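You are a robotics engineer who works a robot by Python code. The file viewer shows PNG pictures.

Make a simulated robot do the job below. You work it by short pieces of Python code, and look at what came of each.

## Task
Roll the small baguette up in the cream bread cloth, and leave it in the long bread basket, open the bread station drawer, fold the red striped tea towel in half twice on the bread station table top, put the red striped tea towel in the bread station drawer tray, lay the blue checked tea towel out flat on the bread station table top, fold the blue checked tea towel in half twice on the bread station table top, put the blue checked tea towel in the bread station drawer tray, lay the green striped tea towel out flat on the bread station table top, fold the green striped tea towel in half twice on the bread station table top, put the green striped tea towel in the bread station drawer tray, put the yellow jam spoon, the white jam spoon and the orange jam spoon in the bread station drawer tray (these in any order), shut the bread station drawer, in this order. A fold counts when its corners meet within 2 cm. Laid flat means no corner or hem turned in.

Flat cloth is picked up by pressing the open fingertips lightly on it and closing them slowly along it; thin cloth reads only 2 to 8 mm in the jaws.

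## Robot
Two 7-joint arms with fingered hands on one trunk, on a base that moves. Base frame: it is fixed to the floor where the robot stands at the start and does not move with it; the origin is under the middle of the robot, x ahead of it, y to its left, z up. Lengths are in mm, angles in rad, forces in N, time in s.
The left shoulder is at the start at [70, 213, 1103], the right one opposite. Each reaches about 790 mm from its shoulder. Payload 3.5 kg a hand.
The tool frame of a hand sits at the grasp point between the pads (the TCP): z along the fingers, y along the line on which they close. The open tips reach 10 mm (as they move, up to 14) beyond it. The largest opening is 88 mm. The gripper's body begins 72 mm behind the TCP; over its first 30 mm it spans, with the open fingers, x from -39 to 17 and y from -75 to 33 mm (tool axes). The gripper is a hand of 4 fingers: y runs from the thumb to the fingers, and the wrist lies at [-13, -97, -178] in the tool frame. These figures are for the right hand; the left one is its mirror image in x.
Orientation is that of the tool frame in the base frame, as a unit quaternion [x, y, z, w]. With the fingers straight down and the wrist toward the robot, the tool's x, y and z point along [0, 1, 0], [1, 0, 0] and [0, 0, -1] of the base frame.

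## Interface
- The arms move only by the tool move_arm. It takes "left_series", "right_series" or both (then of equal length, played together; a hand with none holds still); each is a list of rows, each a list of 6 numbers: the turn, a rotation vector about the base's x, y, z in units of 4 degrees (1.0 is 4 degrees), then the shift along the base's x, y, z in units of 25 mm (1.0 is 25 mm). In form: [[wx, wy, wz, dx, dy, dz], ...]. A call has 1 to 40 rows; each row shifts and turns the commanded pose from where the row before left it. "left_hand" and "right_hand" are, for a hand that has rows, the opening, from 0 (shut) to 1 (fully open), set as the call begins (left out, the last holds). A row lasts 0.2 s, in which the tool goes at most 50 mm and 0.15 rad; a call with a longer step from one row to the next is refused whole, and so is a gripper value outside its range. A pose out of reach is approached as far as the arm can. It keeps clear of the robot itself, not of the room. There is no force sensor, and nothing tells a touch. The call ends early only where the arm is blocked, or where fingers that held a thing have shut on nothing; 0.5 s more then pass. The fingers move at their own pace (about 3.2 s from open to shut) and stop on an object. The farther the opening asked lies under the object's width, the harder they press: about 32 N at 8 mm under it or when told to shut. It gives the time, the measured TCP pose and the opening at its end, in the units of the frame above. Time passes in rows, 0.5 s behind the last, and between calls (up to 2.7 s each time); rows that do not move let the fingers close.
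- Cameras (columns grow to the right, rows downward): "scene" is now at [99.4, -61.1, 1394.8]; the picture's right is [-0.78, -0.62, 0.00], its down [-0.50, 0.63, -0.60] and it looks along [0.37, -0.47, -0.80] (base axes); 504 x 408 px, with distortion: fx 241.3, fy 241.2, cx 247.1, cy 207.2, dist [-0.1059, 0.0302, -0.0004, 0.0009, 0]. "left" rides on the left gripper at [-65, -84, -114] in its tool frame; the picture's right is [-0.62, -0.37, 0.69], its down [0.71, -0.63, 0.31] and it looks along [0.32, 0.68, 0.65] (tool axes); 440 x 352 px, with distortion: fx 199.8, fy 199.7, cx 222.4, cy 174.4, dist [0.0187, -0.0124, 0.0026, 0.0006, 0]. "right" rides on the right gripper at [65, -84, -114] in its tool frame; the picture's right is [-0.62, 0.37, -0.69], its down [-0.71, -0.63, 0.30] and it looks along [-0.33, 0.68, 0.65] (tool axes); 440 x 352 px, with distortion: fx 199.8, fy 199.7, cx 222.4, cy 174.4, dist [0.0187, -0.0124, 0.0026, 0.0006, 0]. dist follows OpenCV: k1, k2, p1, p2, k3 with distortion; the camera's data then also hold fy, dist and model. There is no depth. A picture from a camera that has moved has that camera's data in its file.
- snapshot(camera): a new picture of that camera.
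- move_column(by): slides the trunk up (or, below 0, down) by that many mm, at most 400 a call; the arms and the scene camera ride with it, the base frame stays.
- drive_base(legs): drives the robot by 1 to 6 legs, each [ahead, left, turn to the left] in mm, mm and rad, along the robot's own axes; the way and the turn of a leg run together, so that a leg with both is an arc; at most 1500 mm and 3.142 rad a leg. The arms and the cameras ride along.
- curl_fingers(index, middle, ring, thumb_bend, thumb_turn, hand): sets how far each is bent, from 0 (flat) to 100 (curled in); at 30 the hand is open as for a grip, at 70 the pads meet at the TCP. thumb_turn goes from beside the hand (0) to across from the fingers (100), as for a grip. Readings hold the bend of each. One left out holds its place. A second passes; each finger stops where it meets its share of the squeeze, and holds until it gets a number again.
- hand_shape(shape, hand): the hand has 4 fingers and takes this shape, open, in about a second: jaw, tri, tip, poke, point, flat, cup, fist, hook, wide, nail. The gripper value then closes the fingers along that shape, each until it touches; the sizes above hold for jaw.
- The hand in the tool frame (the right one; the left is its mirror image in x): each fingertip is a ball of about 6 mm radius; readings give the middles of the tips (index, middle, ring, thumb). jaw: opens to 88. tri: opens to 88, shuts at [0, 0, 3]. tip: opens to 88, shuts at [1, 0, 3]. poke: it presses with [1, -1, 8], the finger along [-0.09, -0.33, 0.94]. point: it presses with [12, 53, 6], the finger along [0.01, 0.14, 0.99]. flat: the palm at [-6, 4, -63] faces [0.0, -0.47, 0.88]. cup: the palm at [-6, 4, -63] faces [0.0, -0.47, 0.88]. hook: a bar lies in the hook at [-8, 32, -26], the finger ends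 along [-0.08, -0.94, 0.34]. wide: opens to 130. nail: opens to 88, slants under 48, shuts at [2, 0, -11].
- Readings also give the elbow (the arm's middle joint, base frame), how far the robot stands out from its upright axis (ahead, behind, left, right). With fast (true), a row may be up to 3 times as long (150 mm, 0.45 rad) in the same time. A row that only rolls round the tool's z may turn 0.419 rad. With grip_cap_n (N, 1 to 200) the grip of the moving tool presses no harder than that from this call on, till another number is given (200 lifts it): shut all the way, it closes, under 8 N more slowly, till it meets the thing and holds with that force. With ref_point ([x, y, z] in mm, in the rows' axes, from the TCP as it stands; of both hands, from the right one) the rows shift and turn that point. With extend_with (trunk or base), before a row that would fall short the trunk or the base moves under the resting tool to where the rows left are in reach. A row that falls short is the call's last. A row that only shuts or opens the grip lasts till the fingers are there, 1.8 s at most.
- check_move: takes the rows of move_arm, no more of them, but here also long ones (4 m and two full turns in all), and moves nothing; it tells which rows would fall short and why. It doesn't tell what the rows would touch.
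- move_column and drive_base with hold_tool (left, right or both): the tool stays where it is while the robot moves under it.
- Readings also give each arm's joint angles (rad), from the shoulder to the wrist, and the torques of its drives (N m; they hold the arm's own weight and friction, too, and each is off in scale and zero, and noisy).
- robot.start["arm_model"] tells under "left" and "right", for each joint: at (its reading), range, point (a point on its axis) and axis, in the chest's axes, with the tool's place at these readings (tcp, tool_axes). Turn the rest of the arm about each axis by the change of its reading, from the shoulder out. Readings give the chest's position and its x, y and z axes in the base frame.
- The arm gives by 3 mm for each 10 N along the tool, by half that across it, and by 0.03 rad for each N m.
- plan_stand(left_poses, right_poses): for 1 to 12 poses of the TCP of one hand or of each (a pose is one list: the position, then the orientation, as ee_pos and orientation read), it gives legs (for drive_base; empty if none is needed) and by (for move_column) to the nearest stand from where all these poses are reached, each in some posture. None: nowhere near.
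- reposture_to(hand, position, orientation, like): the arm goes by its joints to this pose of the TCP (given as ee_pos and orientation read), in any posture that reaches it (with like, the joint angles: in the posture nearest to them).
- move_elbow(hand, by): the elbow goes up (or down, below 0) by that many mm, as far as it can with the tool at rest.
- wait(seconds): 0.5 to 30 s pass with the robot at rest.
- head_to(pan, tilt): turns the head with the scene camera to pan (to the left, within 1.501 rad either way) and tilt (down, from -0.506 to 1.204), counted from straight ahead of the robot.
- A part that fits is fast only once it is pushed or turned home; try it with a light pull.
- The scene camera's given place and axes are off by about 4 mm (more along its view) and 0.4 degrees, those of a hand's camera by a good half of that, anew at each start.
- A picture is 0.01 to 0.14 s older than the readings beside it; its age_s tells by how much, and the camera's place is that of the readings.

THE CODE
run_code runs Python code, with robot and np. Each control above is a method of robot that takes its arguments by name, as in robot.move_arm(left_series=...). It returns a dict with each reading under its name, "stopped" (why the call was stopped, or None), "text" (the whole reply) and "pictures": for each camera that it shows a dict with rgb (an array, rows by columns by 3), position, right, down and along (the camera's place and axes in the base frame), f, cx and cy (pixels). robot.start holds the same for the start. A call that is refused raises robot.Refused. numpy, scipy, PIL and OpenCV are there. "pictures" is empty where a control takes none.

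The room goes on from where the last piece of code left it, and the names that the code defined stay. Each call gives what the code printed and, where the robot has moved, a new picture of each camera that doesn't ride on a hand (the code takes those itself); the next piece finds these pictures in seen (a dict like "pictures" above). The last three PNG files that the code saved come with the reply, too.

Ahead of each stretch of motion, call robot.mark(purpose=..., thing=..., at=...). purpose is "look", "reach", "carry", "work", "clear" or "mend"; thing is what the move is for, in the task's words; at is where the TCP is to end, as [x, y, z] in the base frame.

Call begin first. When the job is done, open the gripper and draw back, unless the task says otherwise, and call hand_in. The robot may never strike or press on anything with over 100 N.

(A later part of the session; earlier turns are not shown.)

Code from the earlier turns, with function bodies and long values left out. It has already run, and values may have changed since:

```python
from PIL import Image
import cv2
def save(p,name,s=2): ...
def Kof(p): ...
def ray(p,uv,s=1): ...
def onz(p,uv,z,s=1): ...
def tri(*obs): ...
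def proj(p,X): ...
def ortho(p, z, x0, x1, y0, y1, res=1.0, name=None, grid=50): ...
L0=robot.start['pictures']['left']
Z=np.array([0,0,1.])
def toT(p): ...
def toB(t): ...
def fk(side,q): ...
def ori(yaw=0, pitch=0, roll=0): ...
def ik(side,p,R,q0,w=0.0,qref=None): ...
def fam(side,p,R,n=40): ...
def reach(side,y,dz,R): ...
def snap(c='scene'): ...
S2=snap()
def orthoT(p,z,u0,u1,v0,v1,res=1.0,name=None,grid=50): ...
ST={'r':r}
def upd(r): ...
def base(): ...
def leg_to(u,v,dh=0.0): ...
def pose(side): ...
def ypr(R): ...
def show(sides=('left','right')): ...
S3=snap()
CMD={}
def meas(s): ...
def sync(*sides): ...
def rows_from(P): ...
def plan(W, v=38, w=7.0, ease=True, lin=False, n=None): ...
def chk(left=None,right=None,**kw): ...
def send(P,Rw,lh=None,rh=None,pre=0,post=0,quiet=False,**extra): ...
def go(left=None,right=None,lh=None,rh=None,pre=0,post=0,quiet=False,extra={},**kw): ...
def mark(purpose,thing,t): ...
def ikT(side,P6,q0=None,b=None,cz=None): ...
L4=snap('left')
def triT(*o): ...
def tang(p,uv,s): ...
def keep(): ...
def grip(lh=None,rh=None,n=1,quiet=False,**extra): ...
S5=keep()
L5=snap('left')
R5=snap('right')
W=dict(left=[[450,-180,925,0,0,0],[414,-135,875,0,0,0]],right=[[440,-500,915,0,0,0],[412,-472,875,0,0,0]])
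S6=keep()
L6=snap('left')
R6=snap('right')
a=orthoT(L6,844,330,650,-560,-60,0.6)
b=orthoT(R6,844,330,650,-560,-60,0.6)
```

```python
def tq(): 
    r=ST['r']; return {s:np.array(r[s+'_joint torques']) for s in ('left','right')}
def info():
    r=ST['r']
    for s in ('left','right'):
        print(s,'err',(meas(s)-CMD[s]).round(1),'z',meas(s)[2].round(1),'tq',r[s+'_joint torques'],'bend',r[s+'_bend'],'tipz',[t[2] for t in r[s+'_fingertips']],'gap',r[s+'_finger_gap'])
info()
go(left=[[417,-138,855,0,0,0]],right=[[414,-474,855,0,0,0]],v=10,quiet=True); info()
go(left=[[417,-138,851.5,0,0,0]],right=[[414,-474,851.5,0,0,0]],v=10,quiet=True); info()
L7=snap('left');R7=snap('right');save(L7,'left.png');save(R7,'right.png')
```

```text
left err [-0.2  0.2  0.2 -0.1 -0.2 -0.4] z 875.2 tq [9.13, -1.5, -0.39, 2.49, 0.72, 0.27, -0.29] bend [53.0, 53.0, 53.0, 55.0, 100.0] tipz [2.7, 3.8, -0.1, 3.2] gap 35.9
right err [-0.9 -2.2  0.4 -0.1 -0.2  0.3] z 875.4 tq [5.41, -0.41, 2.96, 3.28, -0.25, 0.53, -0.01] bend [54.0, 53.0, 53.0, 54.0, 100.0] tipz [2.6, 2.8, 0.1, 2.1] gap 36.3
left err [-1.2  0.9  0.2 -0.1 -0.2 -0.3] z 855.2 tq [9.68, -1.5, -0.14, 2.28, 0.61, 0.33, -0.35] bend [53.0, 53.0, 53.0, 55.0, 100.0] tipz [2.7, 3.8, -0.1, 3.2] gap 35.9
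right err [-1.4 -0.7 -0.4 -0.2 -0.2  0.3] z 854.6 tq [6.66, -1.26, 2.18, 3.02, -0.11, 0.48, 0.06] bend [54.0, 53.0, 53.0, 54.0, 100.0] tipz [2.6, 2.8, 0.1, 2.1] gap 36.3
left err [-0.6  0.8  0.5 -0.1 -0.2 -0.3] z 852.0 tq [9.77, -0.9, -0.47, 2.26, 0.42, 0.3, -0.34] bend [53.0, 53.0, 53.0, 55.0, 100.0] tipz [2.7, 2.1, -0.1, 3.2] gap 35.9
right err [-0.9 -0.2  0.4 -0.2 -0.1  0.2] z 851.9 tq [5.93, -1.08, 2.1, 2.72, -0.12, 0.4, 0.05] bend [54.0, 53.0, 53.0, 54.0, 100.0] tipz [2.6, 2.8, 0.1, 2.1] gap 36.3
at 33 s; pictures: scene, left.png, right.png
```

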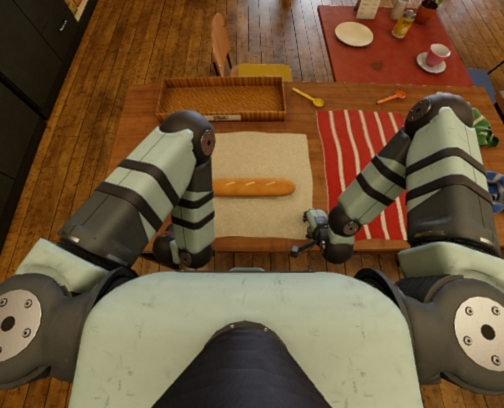

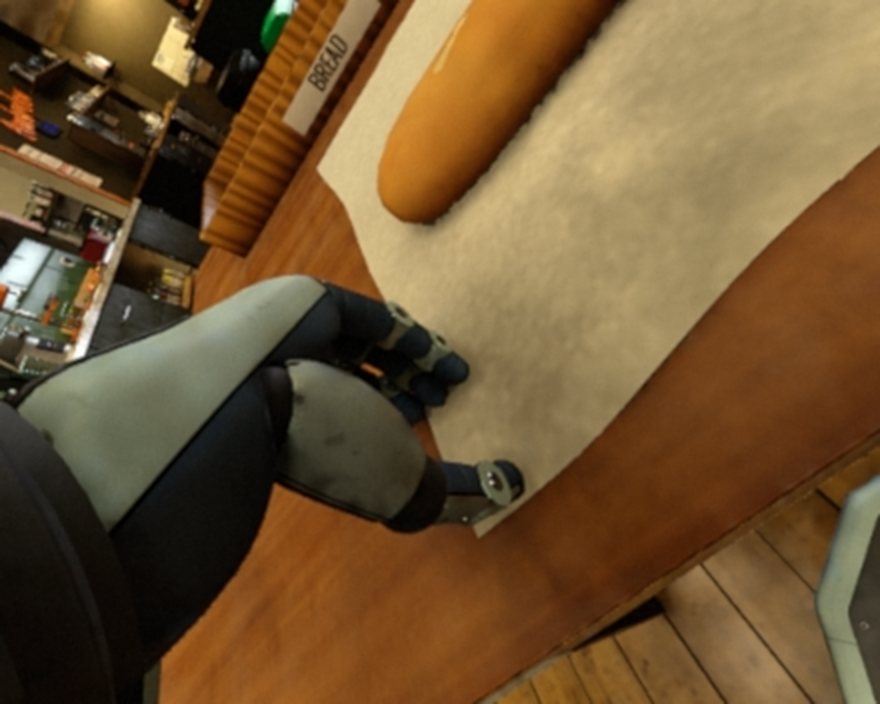

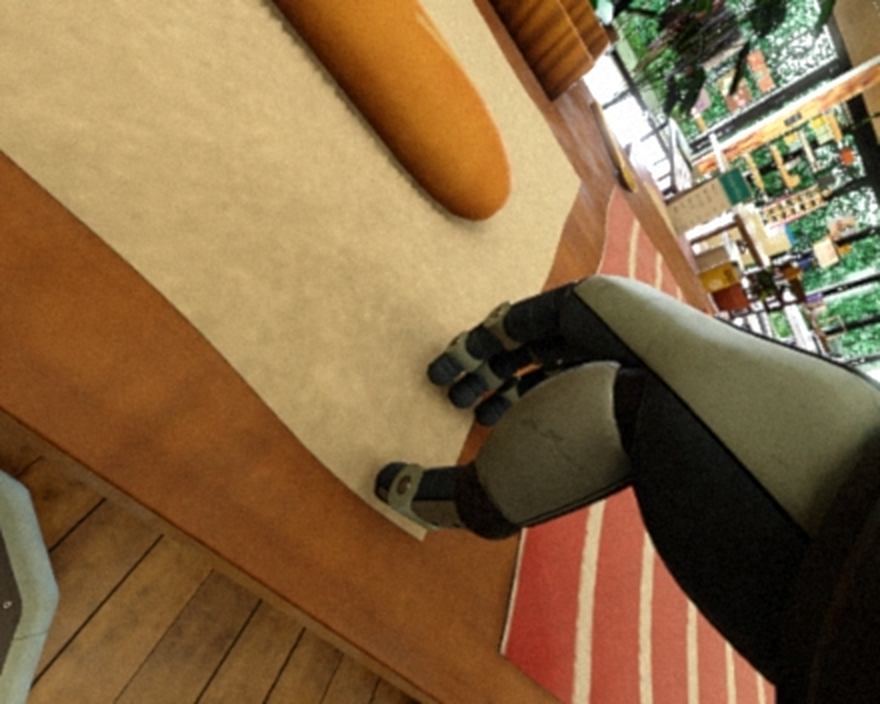

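```python
go(left=[[417,-138,848.5,0,0,0]],right=[[414,-474,848.5,0,0,0]],v=10,quiet=True); info()
print(ST['r']['left_fingertips'],ST['r']['right_fingertips'])
L7=snap('left');R7=snap('right');save(L7,'left.png');save(R7,'right.png')
```

```text
left err [-0.6  0.8  3.1 -0.2  0.1 -0.2] z 851.6 tq [7.43, -0.74, -0.24, 1.82, -0.21, 0.1, -0.42] bend [53.0, 54.0, 53.0, 55.0, 100.0] tipz [2.7, 2.1, -0.1, 3.2] gap 36.3
right err [-1.2 -0.2  2.1 -0.2  0.1  0.2] z 850.6 tq [5.64, -0.91, 1.53, 2.83, -0.1, -0.17, -0.01] bend [54.0, 54.0, 53.0, 54.0, 100.0] tipz [2.6, 2.8, 0.1, 2.1] gap 36.8
[[-4.4, 23.2, 2.7], [8.6, 24.2, 2.1], [22.7, 24.7, -0.1], [-0.2, -24.7, 3.2]] [[5.1, 23.7, 2.6], [-8.5, 23.4, 2.8], [-23.3, 25.5, 0.1], [0.7, -24.3, 2.1]]
at 33 s; pictures: scene, left.png, right.png
```

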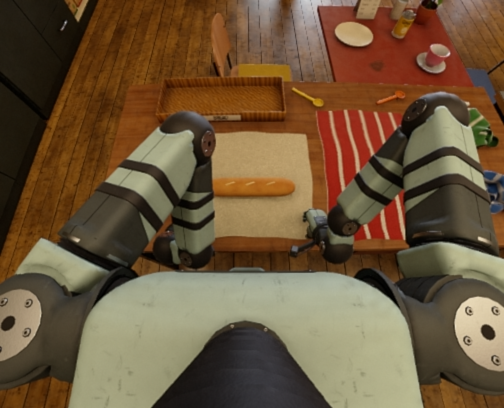

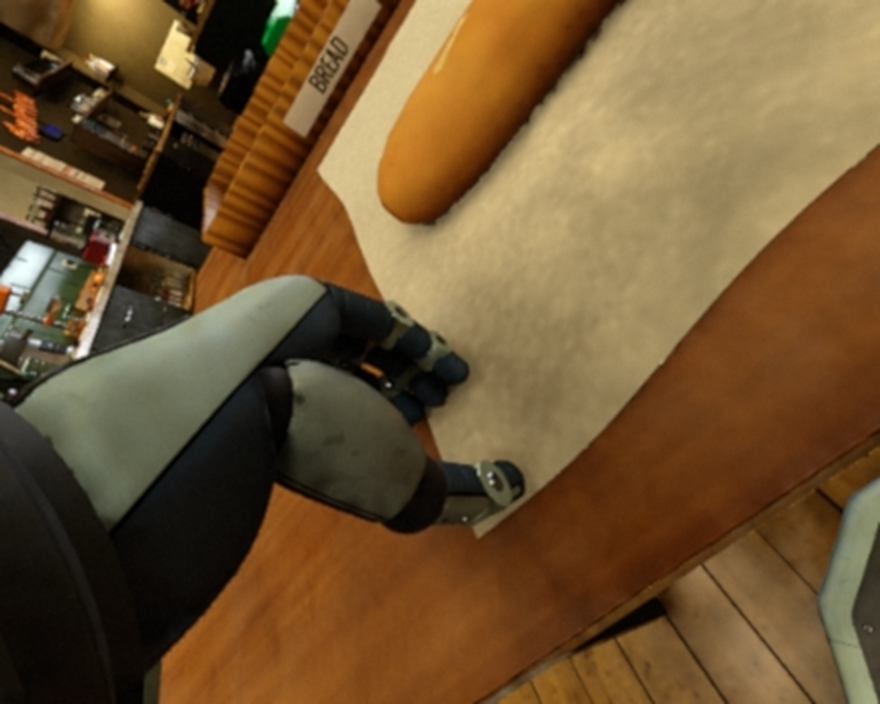

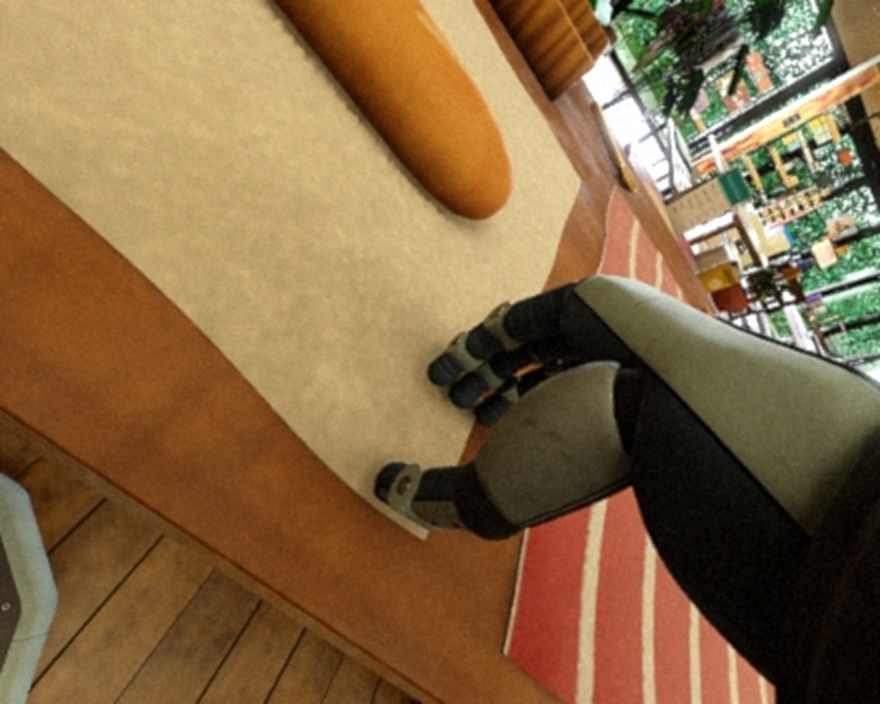

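```python
mark("work","cream bread cloth",[440,-138,890])
grip(lh=0,rh=0,grip_cap_n=25)
L7=snap('left');R7=snap('right')
go(left=[[425,-138,880,0,0,0]],right=[[422,-474,880,0,0,0]],v=15)
L8=snap('left');R8=snap('right')
def mosaic(ps,name,s=1.6,cols=2):
    ims=[cv2.resize(p['rgb'],None,fx=s,fy=s,interpolation=cv2.INTER_CUBIC) for p in ps]
    Image.fromarray(np.vstack([np.hstack(ims[i:i+cols]) for i in range(0,len(ims),cols)])).save(name)
mosaic([L7,R7,L8,R8],'m.png')
```

```text
t 35.8 stopped None base [ 104.86 -284.6    -0.01] chest z 1271.9
  left [ 414.8 -137.2  851.7] ypr [-0.2 -0.1 -0.2] gap 0.0 bend [65.0, 71.0, 71.0, 70.0, 100.0] elbow [ 450. -196. 1227.] q [ 1.51 -0.38  0.25  2.31  1.36  1.13  1.47]
  right [ 412.2 -474.   851.1] ypr [-0.2  0.   0.4] gap 0.0 bend [70.0, 70.0, 72.0, 70.0, 100.0] elbow [ 463. -585. 1258.] q [ 1.62  0.31  0.32  2.36  0.42  1.33 -0.02]
   tips [[-5.1, 13.2, 1.6], [6.7, 4.3, 2.4], [22.6, 5.0, 1.5], [-2.0, -1.5, 1.6]] err [-2.2  0.8  3.2 -0.2 -0.1 -0.2]
   tips [[5.9, 1.6, 3.4], [-7.6, 5.2, 3.1], [-23.0, -1.7, 1.1], [0.5, -7.6, 3.4]] err [-1.8 -0.   2.6 -0.2  0.   0.4]
t 38.4 stopped None base [ 104.87 -284.7    -0.01] chest z 1270.5
  left [ 423.1 -138.   879.8] ypr [-0.1 -0.3 -0.4] gap 0.4 bend [61.0, 74.0, 71.0, 70.0, 99.0] elbow [ 455. -193. 1261.] q [ 1.64 -0.37  0.3   2.42  1.33  1.1   1.45]
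  right [ 420.6 -474.9  879.3] ypr [-0.1 -0.3  0.2] gap 0.0 bend [71.0, 71.0, 72.0, 70.0, 100.0] elbow [ 399. -699. 1234.] q [ 1.5   0.78  0.72  2.44  0.61  1.31 -0.41]
   err left [-1.9 -0.  -0.2 -0.1 -0.3 -0.4]
   err right [-1.4 -0.9 -0.7 -0.1 -0.3  0.2]
at 39 s; pictures: scene, m.png
```

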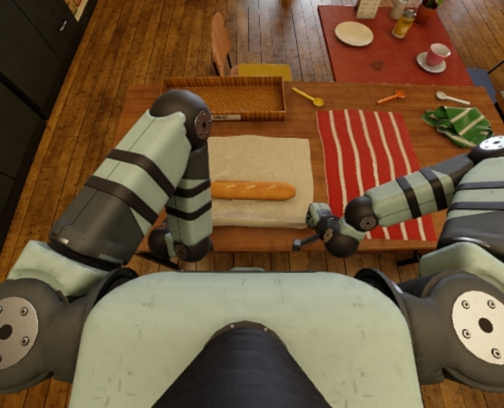

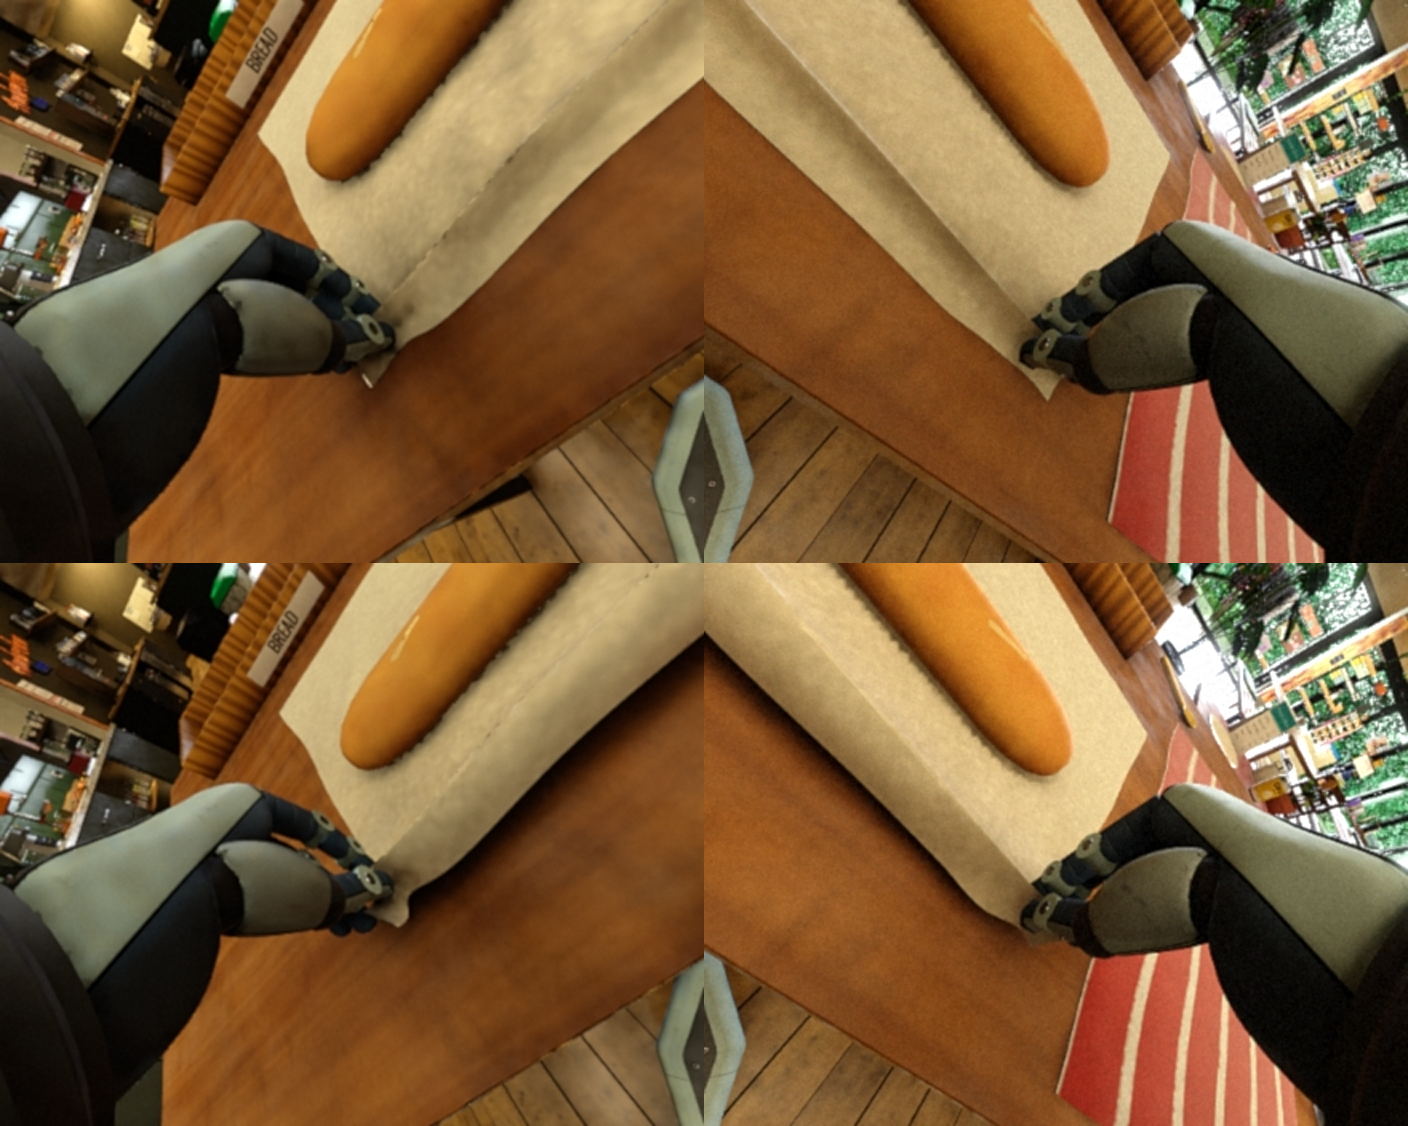

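```python
S8=keep()
a=orthoT(S8,868,330,850,-560,-60,0.7);b=orthoT(R8,868,330,850,-560,-60,0.7);Image.fromarray(np.hstack([a,b])).save('o1.png')
ub=536
path=[(-95,55),(-40,92),(15,86),(42,56),(38,27)]
W=dict(left=[[ub+a,-138,843+b,0,0,0] for a,b in path],right=[[ub+a-1,-474,843+b,0,0,0] for a,b in path])
chk(**W,v=20)
```

```text
12 rows: every row is in reach
left fingertips at the last pose, as now bent (base frame): [[557.0, -241.0, 867.0], [538.0, -225.0, 872.0], [549.0, -212.0, 869.0], [545.0, -241.0, 870.0]]
right fingertips at the last pose, as now bent (base frame): [[484.0, -561.0, 867.0], [483.0, -574.0, 867.0], [476.0, -588.0, 869.0], [474.0, -564.0, 867.0]]
at 39 s; pictures: scene, o1.png
```

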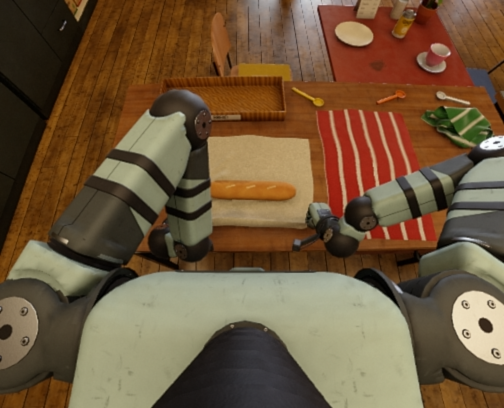

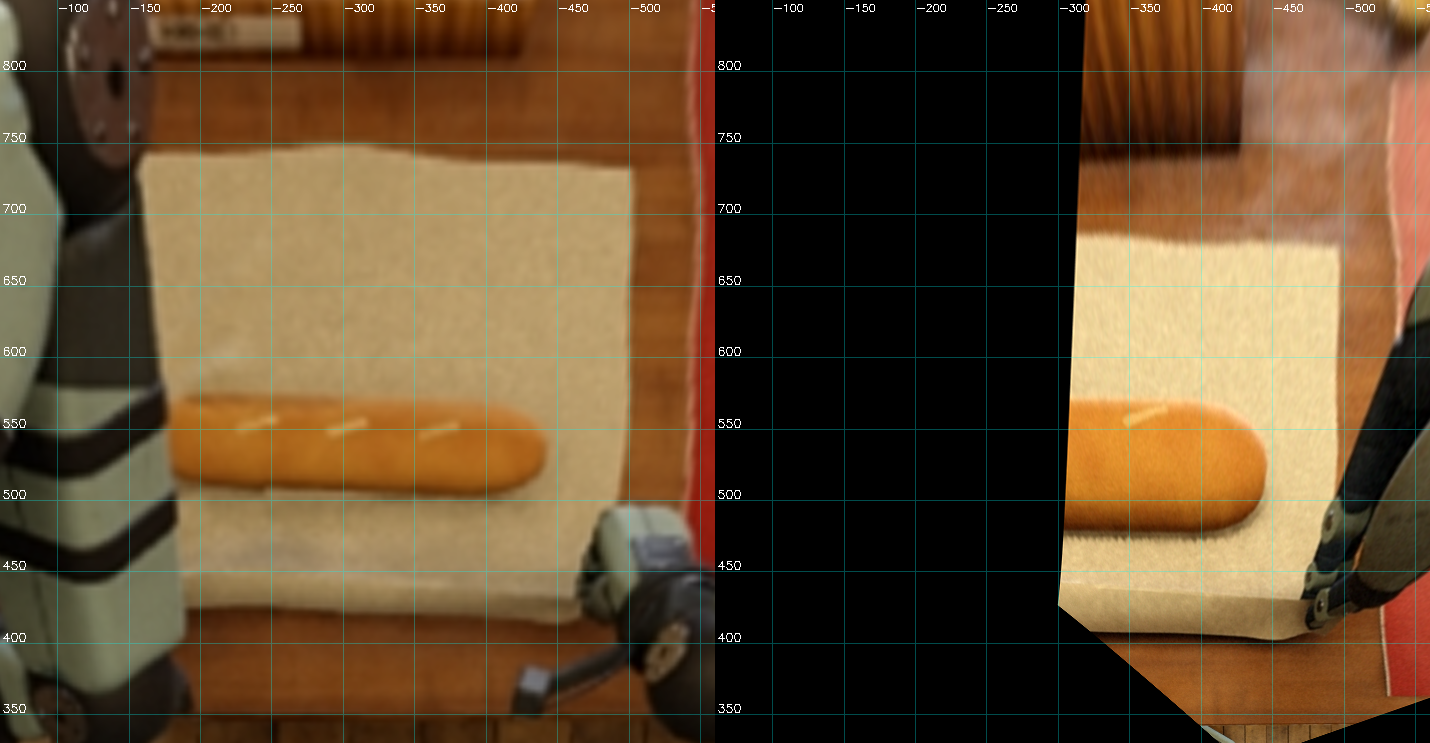

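```python
W=dict(left=[[534+a,-138,843+b,0,0,0] for a,b in path],right=[[527+a,-474,843+b,0,0,0] for a,b in path])
mark("work","cream bread cloth",W['left'][-1])
go(**W,v=20)
S9=keep();L9=snap('left');R9=snap('right');mosaic([L9,R9],'m.png',2)
orthoT(S9,868,330,850,-560,-60,0.6,'o1.png');
```

```text
t 43.5 stopped None base [ 104.87 -284.7    -0.01] chest z 1271.1
  left [ 510.1 -137.6  935.1] ypr [-0.1 -0.4 -0.3] gap 0.0 bend [60.0, 75.0, 71.0, 70.0, 100.0] elbow [ 455.  -24. 1376.] q [2.03 0.23 0.48 2.34 0.68 0.85 0.24]
  right [ 484.  -475.6  934.5] ypr [-1.  -0.1 -0.2] gap 0.0 bend [71.0, 71.0, 72.0, 70.0, 100.0] elbow [ 386. -706. 1209.] q [1.3  0.85 1.44 2.41 1.49 1.01 0.  ]
   err left [-61.9   0.4  65.1  -0.1  -0.4  -0.3]
   err right [-81.   -1.6  64.5  -1.   -0.1  -0.2]
at 44 s; pictures: scene, m.png, o1.png
```

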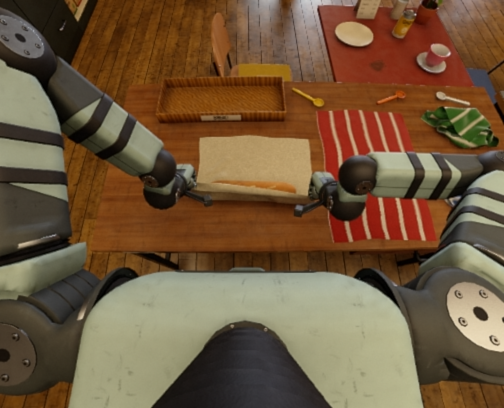

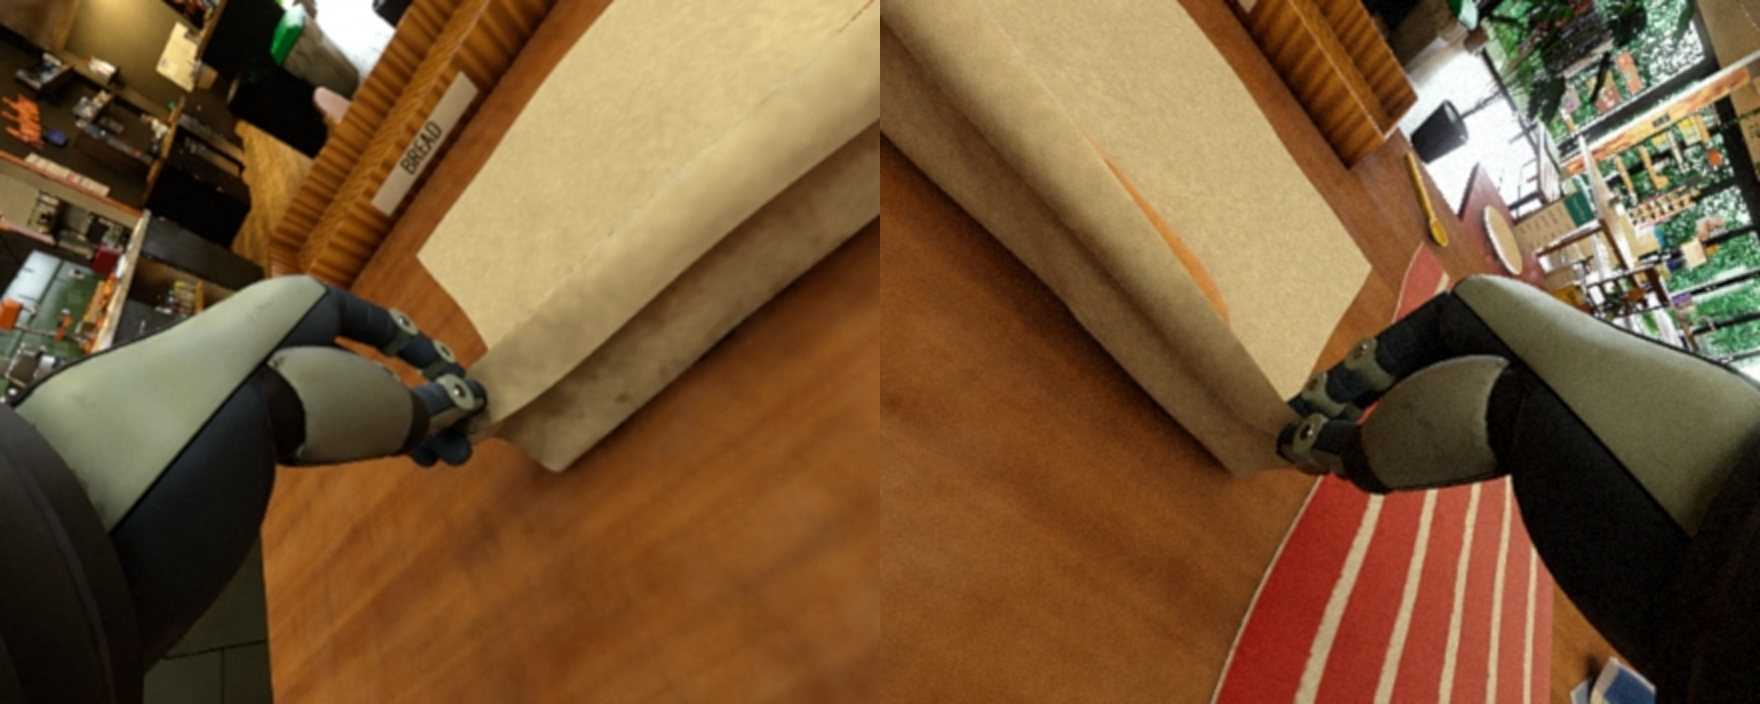

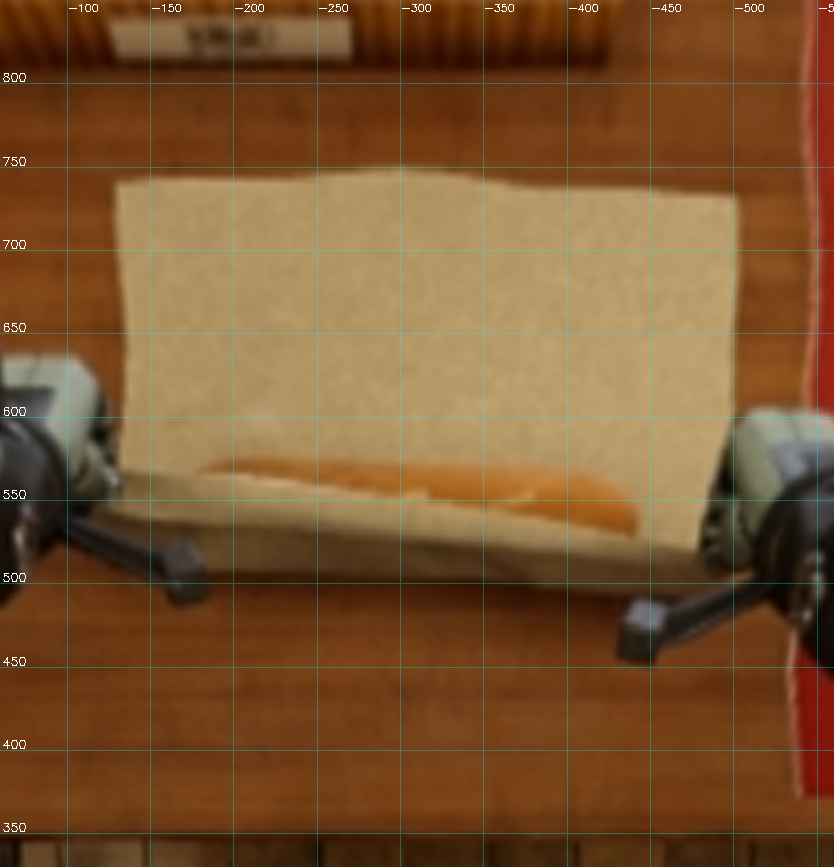

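```python
print(ST['r']['text']); print([k for k in ST['r'].keys()])
```

```text
time_s: 43.5
left_ee_pos: [478.8, -223.4, 935.1]
left_orientation: [0.766, 0.643, -0.004, -0.001]
left_finger_gap: 0.0
left_shape: jaw
left_bend: [60.0, 75.0, 71.0, 70.0, 100.0]
left_fingertips: [[-4.4, 17.5, 2.8], [8.1, -6.0, -1.9], [22.6, 5.0, 1.5], [-5.3, 7.5, 0.1]]
left_joint angles: [2.026, 0.23, 0.485, 2.34, 0.684, 0.846, 0.237]
left_joint torques: [11.87, -0.25, 0.19, -0.66, 0.74, 0.72, -0.39]
left_elbow: [444.0, -102.0, 1375.8]
right_ee_pos: [394.9, -551.8, 934.5]
right_orientation: [0.771, 0.637, -0.002, 0.001]
right_finger_gap: 0.0
right_shape: jaw
right_bend: [71.0, 71.0, 72.0, 70.0, 100.0]
right_fingertips: [[5.8, 1.1, 3.2], [-7.7, 2.8, 3.1], [-23.0, -1.7, 1.1], [-0.3, -8.1, 2.9]]
right_joint angles: [1.299, 0.848, 1.445, 2.414, 1.491, 1.014, 0.003]
right_joint torques: [6.14, 1.4, 4.34, 1.51, 0.84, 0.4, -0.1]
right_elbow: [259.0, -762.0, 1208.9]
right hand out of reach, approached as far as the arm can: row 6 (row 6: joint 3, 7 at its end (1 is at the shoulder); short by 20.0 mm and 0.0 rad)
left joints allow a turn about the tool's z of: [0.0, 0.0]
right joints allow a turn about the tool's z of: [0.0, 0.0]
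trunk travel left (down, up): [-834.0, 6.0]
robot x, y, heading: [54.3, -298.5, -0.179]
stands out: [440.0, 260.0, 330.0, 480.0]
chest position: [63.5, -304.9, 1271.1]
chest axes: [[0.9838, -0.1795, -0.003], [0.1795, 0.9838, 0.0004], [0.0028, -0.001, 1.0]]
head pan, tilt: [0.0, 1.201]
['stopped', 'text', 'time_s', 'left_ee_pos', 'left_orientation', 'left_finger_gap', 'left_shape', 'left_bend', 'left_fingertips', 'left_joint angles', 'left_joint torques', 'left_elbow', 'right_ee_pos', 'right_orientation', 'right_finger_gap', 'right_shape', 'right_bend', 'right_fingertips', 'right_joint angles', 'right_joint torques', 'right_elbow', 'right hand out of reach, approached as far as the arm can', "left joints allow a turn about the tool's z of", "right joints allow a turn about the tool's z of", 'trunk travel left (down, up)', 'robot x, y, heading', 'stands out', 'chest position', 'chest axes', 'head pan, tilt', 'pictures']
at 44 s; pictures: none, as the robot has not moved
```

```python
def short(r): return [k+': '+str(r[k]) for k in r if 'out of reach' in k or 'fall short' in k or 'fell short' in k]
def send(P,Rw,lh=None,rh=None,pre=0,post=0,quiet=False,**extra):
    Rw={s:[[0.]*6]*pre+Rw[s]+[[0.]*6]*post for s in Rw}
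    N=len(next(iter(Rw.values())))
    for i in range(0,N,40):
        a={s+'_series':Rw[s][i:i+40] for s in Rw}
        if i==0:
            if lh is not None: a['left_hand']=float(lh)
            if rh is not None: a['right_hand']=float(rh)
        r=upd(robot.move_arm(**a,**extra))
        if r['stopped'] or short(r): break
    for s in P: CMD[s]=P[s][-1].copy()
    if r['stopped'] or short(r):
        print('STOPPED:',r['stopped'],short(r)); sync(*P.keys()); show(tuple(P.keys()))
        raise RuntimeError('move ended early')
    if not quiet:
        show(tuple(P.keys()))
        for s in P: print('   err',s,(meas(s)-CMD[s]).round(1))
    return r
def chk(left=None,right=None,**kw):
    W={s:x for s,x in (('left',left),('right',right)) if x is not None}
    P,Rw=plan(W,**kw)
    t=robot.check_move(**{s+'_series':Rw[s][:40] for s in Rw})['text']
    t='\n'.join(l for l in t.split('\n') if 'fingertips at' not in l)
    print(len(next(iter(Rw.values()))),'rows:',t); return 'every row is in reach' in t
sync()
W=dict(left=[[534+a,-138,843+b,0,0,0] for a,b in path[2:]],right=[[527+a,-474,843+b,0,0,0] for a,b in path[2:]])
chk(**W,v=20)
```

```text
8 rows: every row is in reach
at 44 s; pictures: scene
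```

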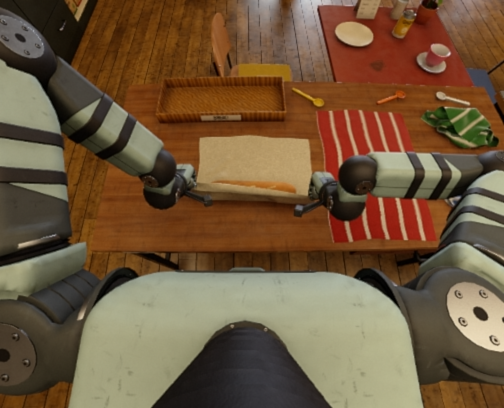

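```python
go(left=W['left'][:1],right=W['right'][:1],v=20)
e=[np.linalg.norm((meas(s)-CMD[s])[:3]) for s in ('left','right')]
if max(e)>3: sync()
go(left=W['left'][1:],right=W['right'][1:],v=18)
S9=keep();L9=snap('left');R9=snap('right');mosaic([L9,R9],'m.png',2)
orthoT(S9,868,330,850,-560,-60,0.6,'o1.png');
```

```text
t 45.3 stopped None base [ 104.95 -284.58   -0.01] chest z 1271.3
  left [ 548.3 -136.9  929. ] ypr [-0.2  0.  -0.3] gap 0.0 bend [60.0, 75.0, 71.0, 70.0, 100.0] elbow [ 455.  -10. 1371.] q [2.01 0.28 0.47 2.2  0.57 0.76 0.06]
  right [ 541.3 -473.8  929.3] ypr [-0.1  0.  -0.3] gap 0.0 bend [71.0, 71.0, 72.0, 70.0, 100.0] elbow [ 380. -715. 1220.] q [ 1.34  0.89  1.43  2.2   1.13  0.92 -0.44]
   err left [-0.7  1.1  0.  -0.2  0.  -0.3]
   err right [-0.7  0.2  0.3 -0.1  0.  -0.3]
t 47.1 stopped None base [ 104.95 -284.58   -0.01] chest z 1271.6
  left [ 570.5 -138.5  869. ] ypr [-0.2  0.4  0.1] gap 0.0 bend [59.0, 75.0, 71.0, 70.0, 100.0] elbow [ 470.  -20. 1318.] q [ 1.82  0.24  0.43  1.99  0.44  0.78 -0.07]
  right [ 563.8 -472.8  869.9] ypr [ 0.3 -0.2 -0. ] gap 0.0 bend [71.0, 71.0, 72.0, 70.0, 100.0] elbow [ 374. -711. 1192.] q [ 1.21  0.87  1.35  2.    0.69  0.93 -0.84]
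   err left [-1.5 -0.5 -1.  -0.2  0.4  0.1]
   err right [-1.2  1.2 -0.1  0.3 -0.2 -0. ]
at 47 s; pictures: scene, m.png, o1.png
```

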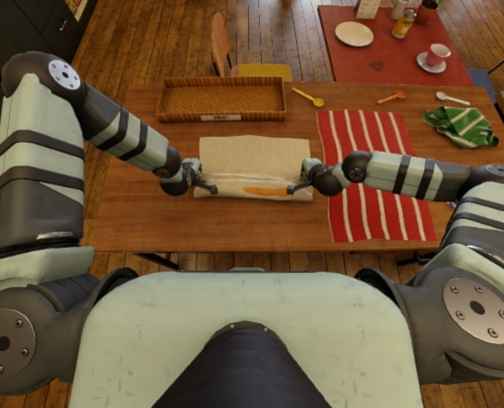

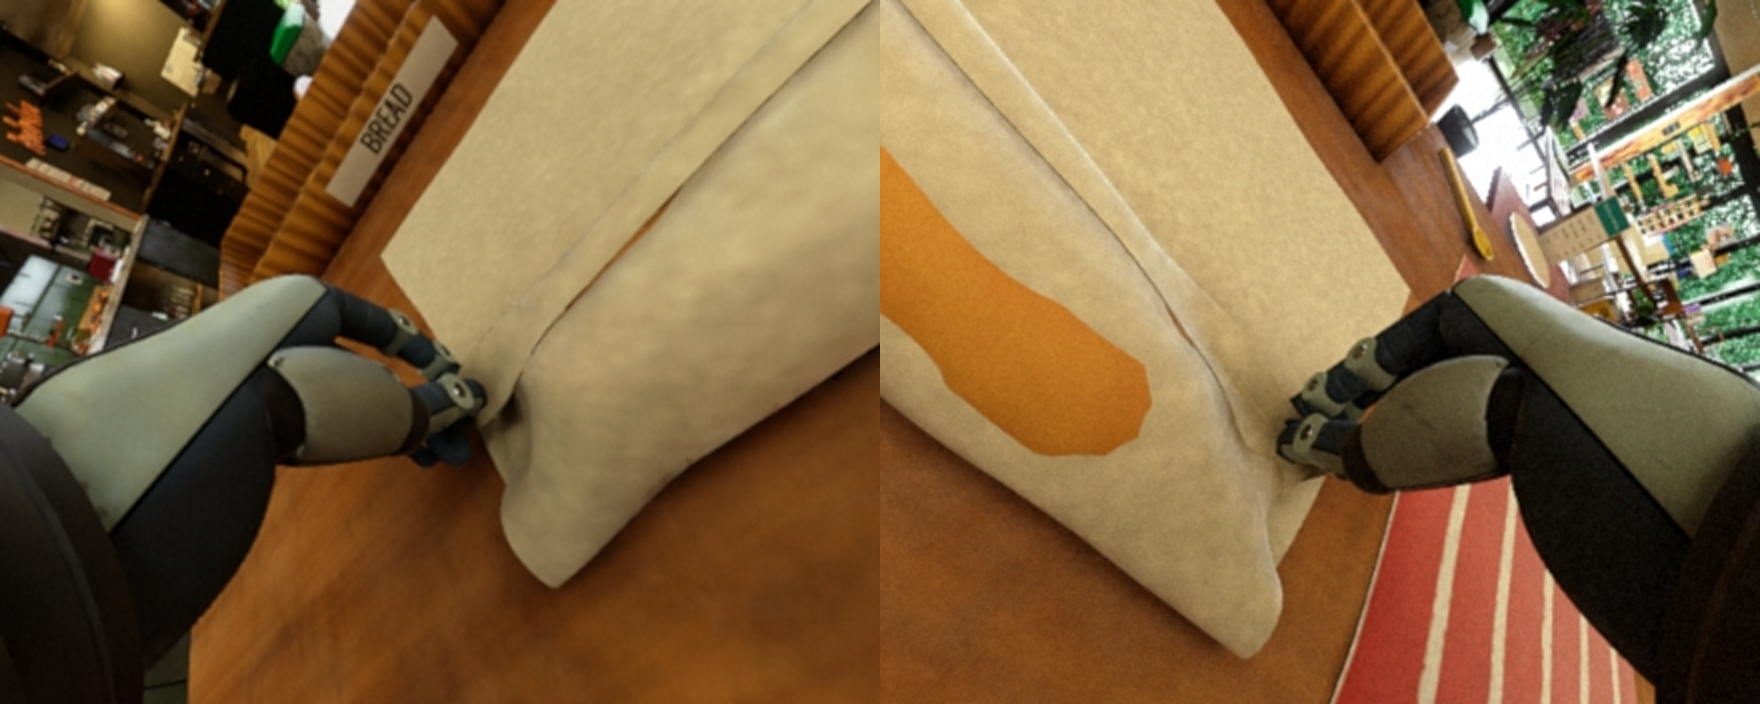

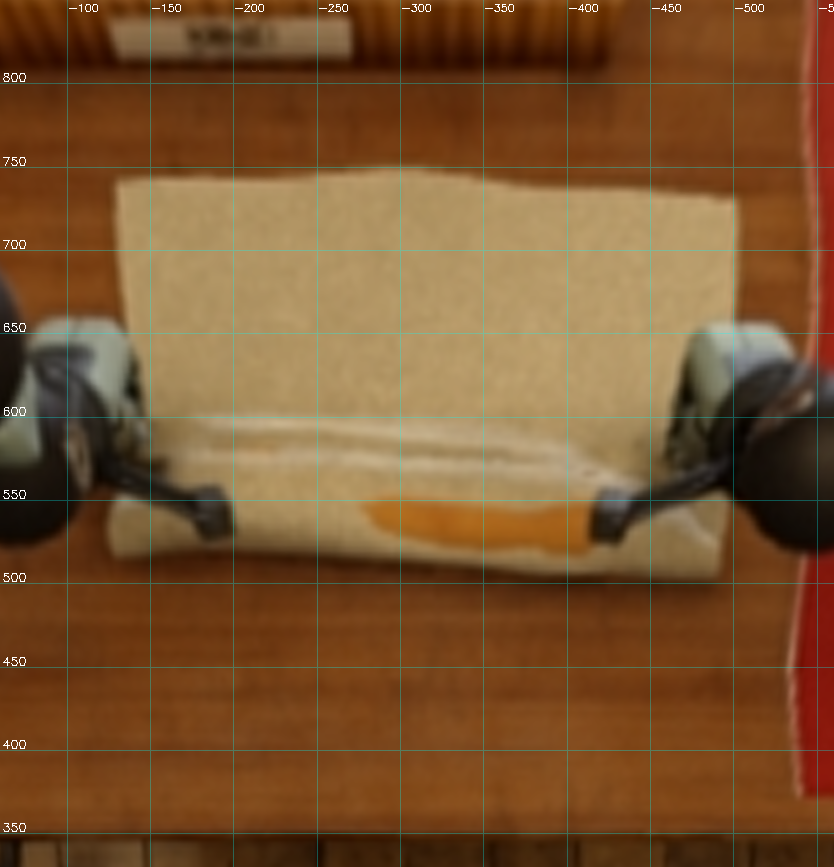

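```python
mark("clear","cream bread cloth",[570,-100,940])
grip(lh=0.3,rh=0.3,quiet=True)
go(left=[[574,-125,895,0,0,0],[570,-100,940,0,0,0]],right=[[567,-487,895,0,0,0],[563,-510,940,0,0,0]],v=25)
S9=keep();L9=snap('left');R9=snap('right');mosaic([L9,R9],'m.png',2)
orthoT(S9,868,330,850,-560,-60,0.6,'o1.png');
```

```text
t 50.3 stopped None base [ 104.95 -284.58   -0.01] chest z 1271.5
  left [571.3 -99.5 939.5] ypr [-0.1  0.4  0.1] gap 26.9 bend [58.0, 58.0, 58.0, 58.0, 100.0] elbow [ 439.   21. 1386.] q [ 2.09  0.38  0.35  2.17  0.4   0.69 -0.15]
  right [ 561.8 -509.9  940.2] ypr [ 0.1 -0.1 -0.1] gap 26.7 bend [58.0, 58.0, 58.0, 58.0, 100.0] elbow [ 353. -740. 1235.] q [ 1.39  1.02  1.42  2.16  0.97  0.8  -0.67]
   err left [ 1.3  0.5 -0.5 -0.1  0.4  0.1]
   err right [-1.2  0.1  0.2  0.1 -0.1 -0.1]
at 50 s; pictures: scene, m.png, o1.png
```

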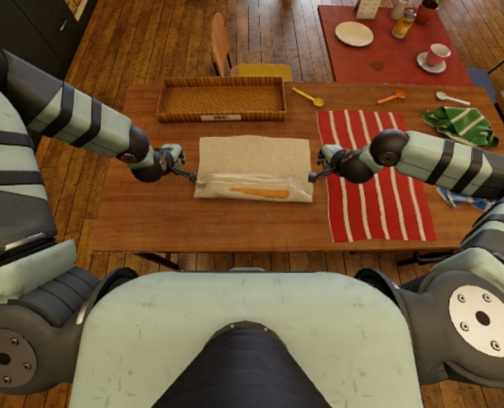

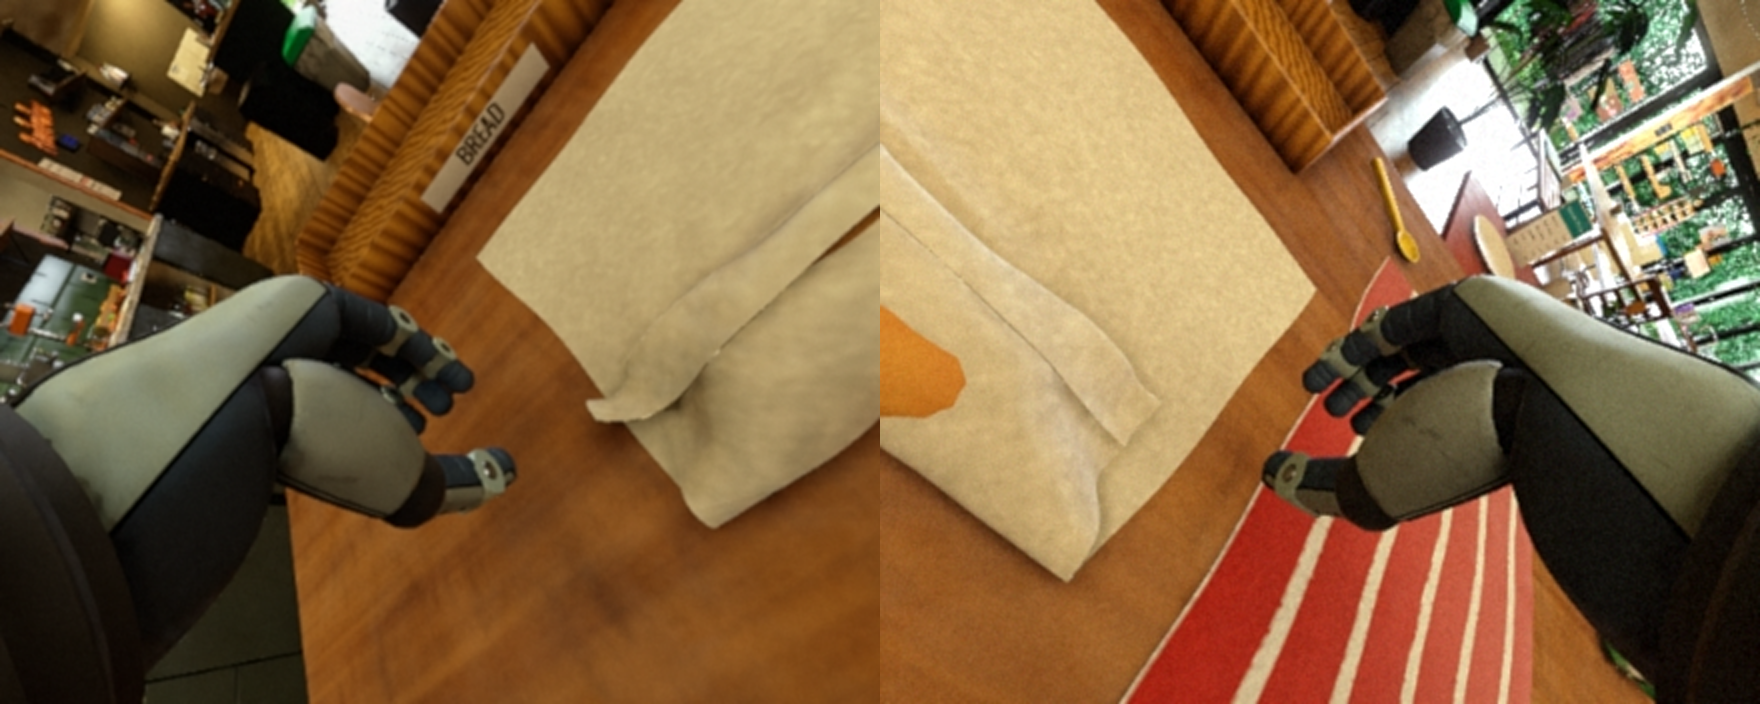

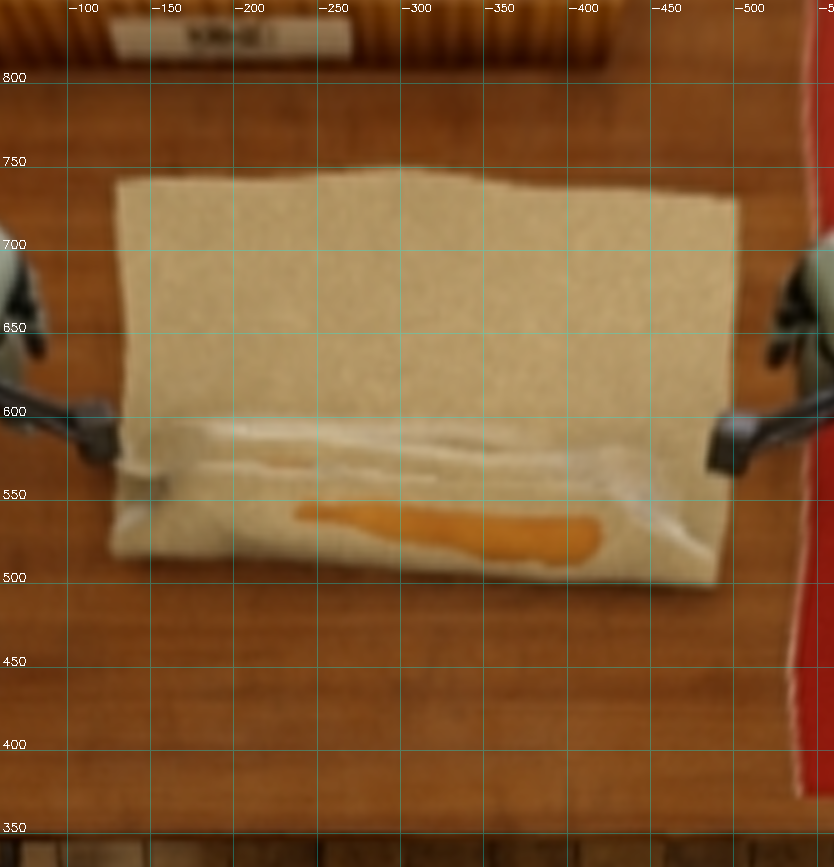

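```python
mark("reach","small baguette in the cream bread cloth",[470,-300,900])
upd(robot.hand_shape(shape='flat',hand='left')); r=ST['r']; print(r['left_fingertips'],r['left_bend'],r['left_finger_gap'])
S=keep();L=snap('left');mosaic([L],'m.png',2,1)
def crop(p,c,h,name=None,s=5):
    x,y=int(c[0]),int(c[1]); im=p['rgb']; x0=max(0,x-h);y0=max(0,y-h)
    o=cv2.resize(im[y0:y+h,x0:x+h],None,fx=s,fy=s,interpolation=cv2.INTER_CUBIC)
    if name: Image.fromarray(o).save(name)
    return o,(x0,y0)
crop(S,(200,170),80,'c.png');
```

```text
[[-9.5, 76.8, -16.8], [9.6, 86.0, -13.2], [27.0, 77.9, -15.6], [-39.5, 45.3, -37.9]] [4.0, 3.0, 4.0, 32.0, 12.0] 80.6
at 51 s; pictures: scene, m.png, c.png
```

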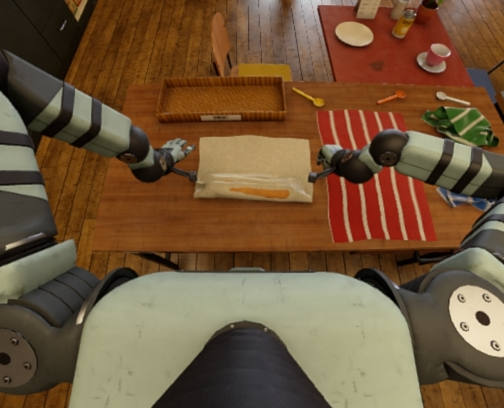

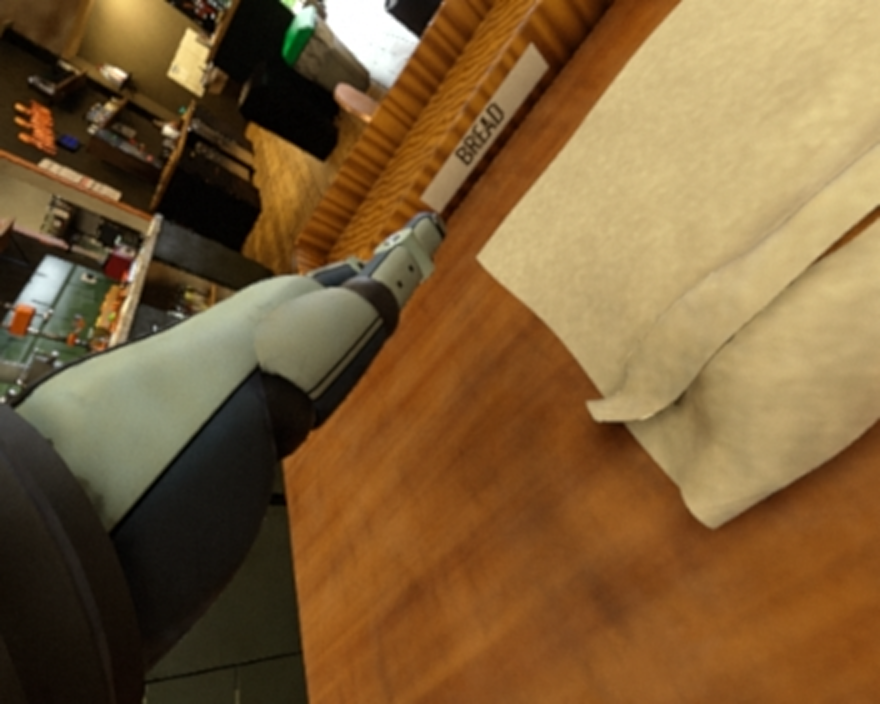

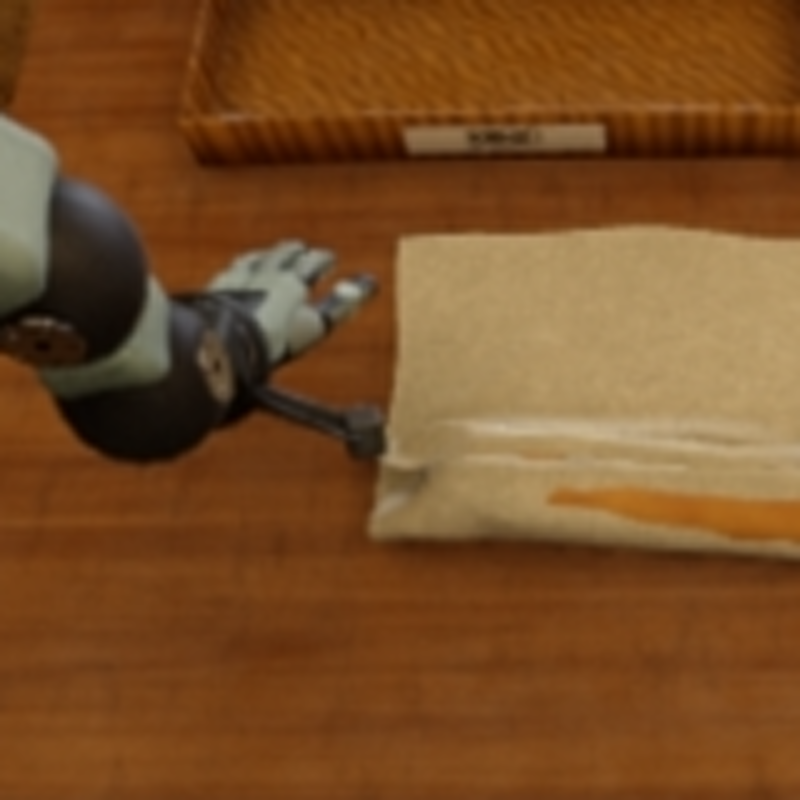

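```python
def sil(p,c,yaw,alongs=(-60,-40,40,60)):
    # tangent lines of the orange body in its cross-section, about centre c (u,v,z)
    a=np.array([np.cos(np.radians(yaw)),np.sin(np.radians(yaw)),0]); l=np.array([-a[1],a[0],0]); out=[]
    o=toT(p['position'])-c; o2=np.array([o@l,o[2]]); d=-o2/np.linalg.norm(o2); n=np.array([d[1],-d[0]])
    ims=[]
    for al in alongs:
        ts=np.arange(-50,50.1,0.25)
        X=np.array([toB(c+a*al+l*n[0]*t+Z*n[1]*t) for t in ts]); uv,dd=proj(p,X)
        ims.append(np.repeat(cv2.remap(p['rgb'],uv[None,:,0].astype(np.float32),uv[None,:,1].astype(np.float32),cv2.INTER_LINEAR),14,0))
    im=np.vstack(ims); im=cv2.resize(im,None,fx=2,fy=1)
    for t in range(-40,41,10): cv2.line(im,(int((t+50)*8),0),(int((t+50)*8),8),(255,255,255) if t else (0,255,255),1)
    cv2.putText(im,'n %.2f %.2f D %.0f'%(n[0],n[1],np.linalg.norm(o2)),(2,50),0,0.45,(0,255,255),1)
    return im
c1=np.array([657,-58,866.]);c2=np.array([548.5,-303,868.]);c3=np.array([548.5,-303,886.])
Image.fromarray(np.vstack([sil(L4,c1,-6,(-80,-60,-40,-20)),sil(L0,c1,-6),sil(S2,c1,-6),sil(S3,c1,-6),sil(L5,c3,-90,(20,40,60,80)),sil(R5,c3,-90,(20,40,60,80)),sil(L6,c2,-90,(-80,-60,-40,-20)),sil(R6,c2,-90,(20,40,60,80)),sil(S6,c2,-90)])).save('c.png')
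crop(R5,(70,60),80,'c2.png',5);
```

```text
at 51 s; pictures: c.png, c2.png
```

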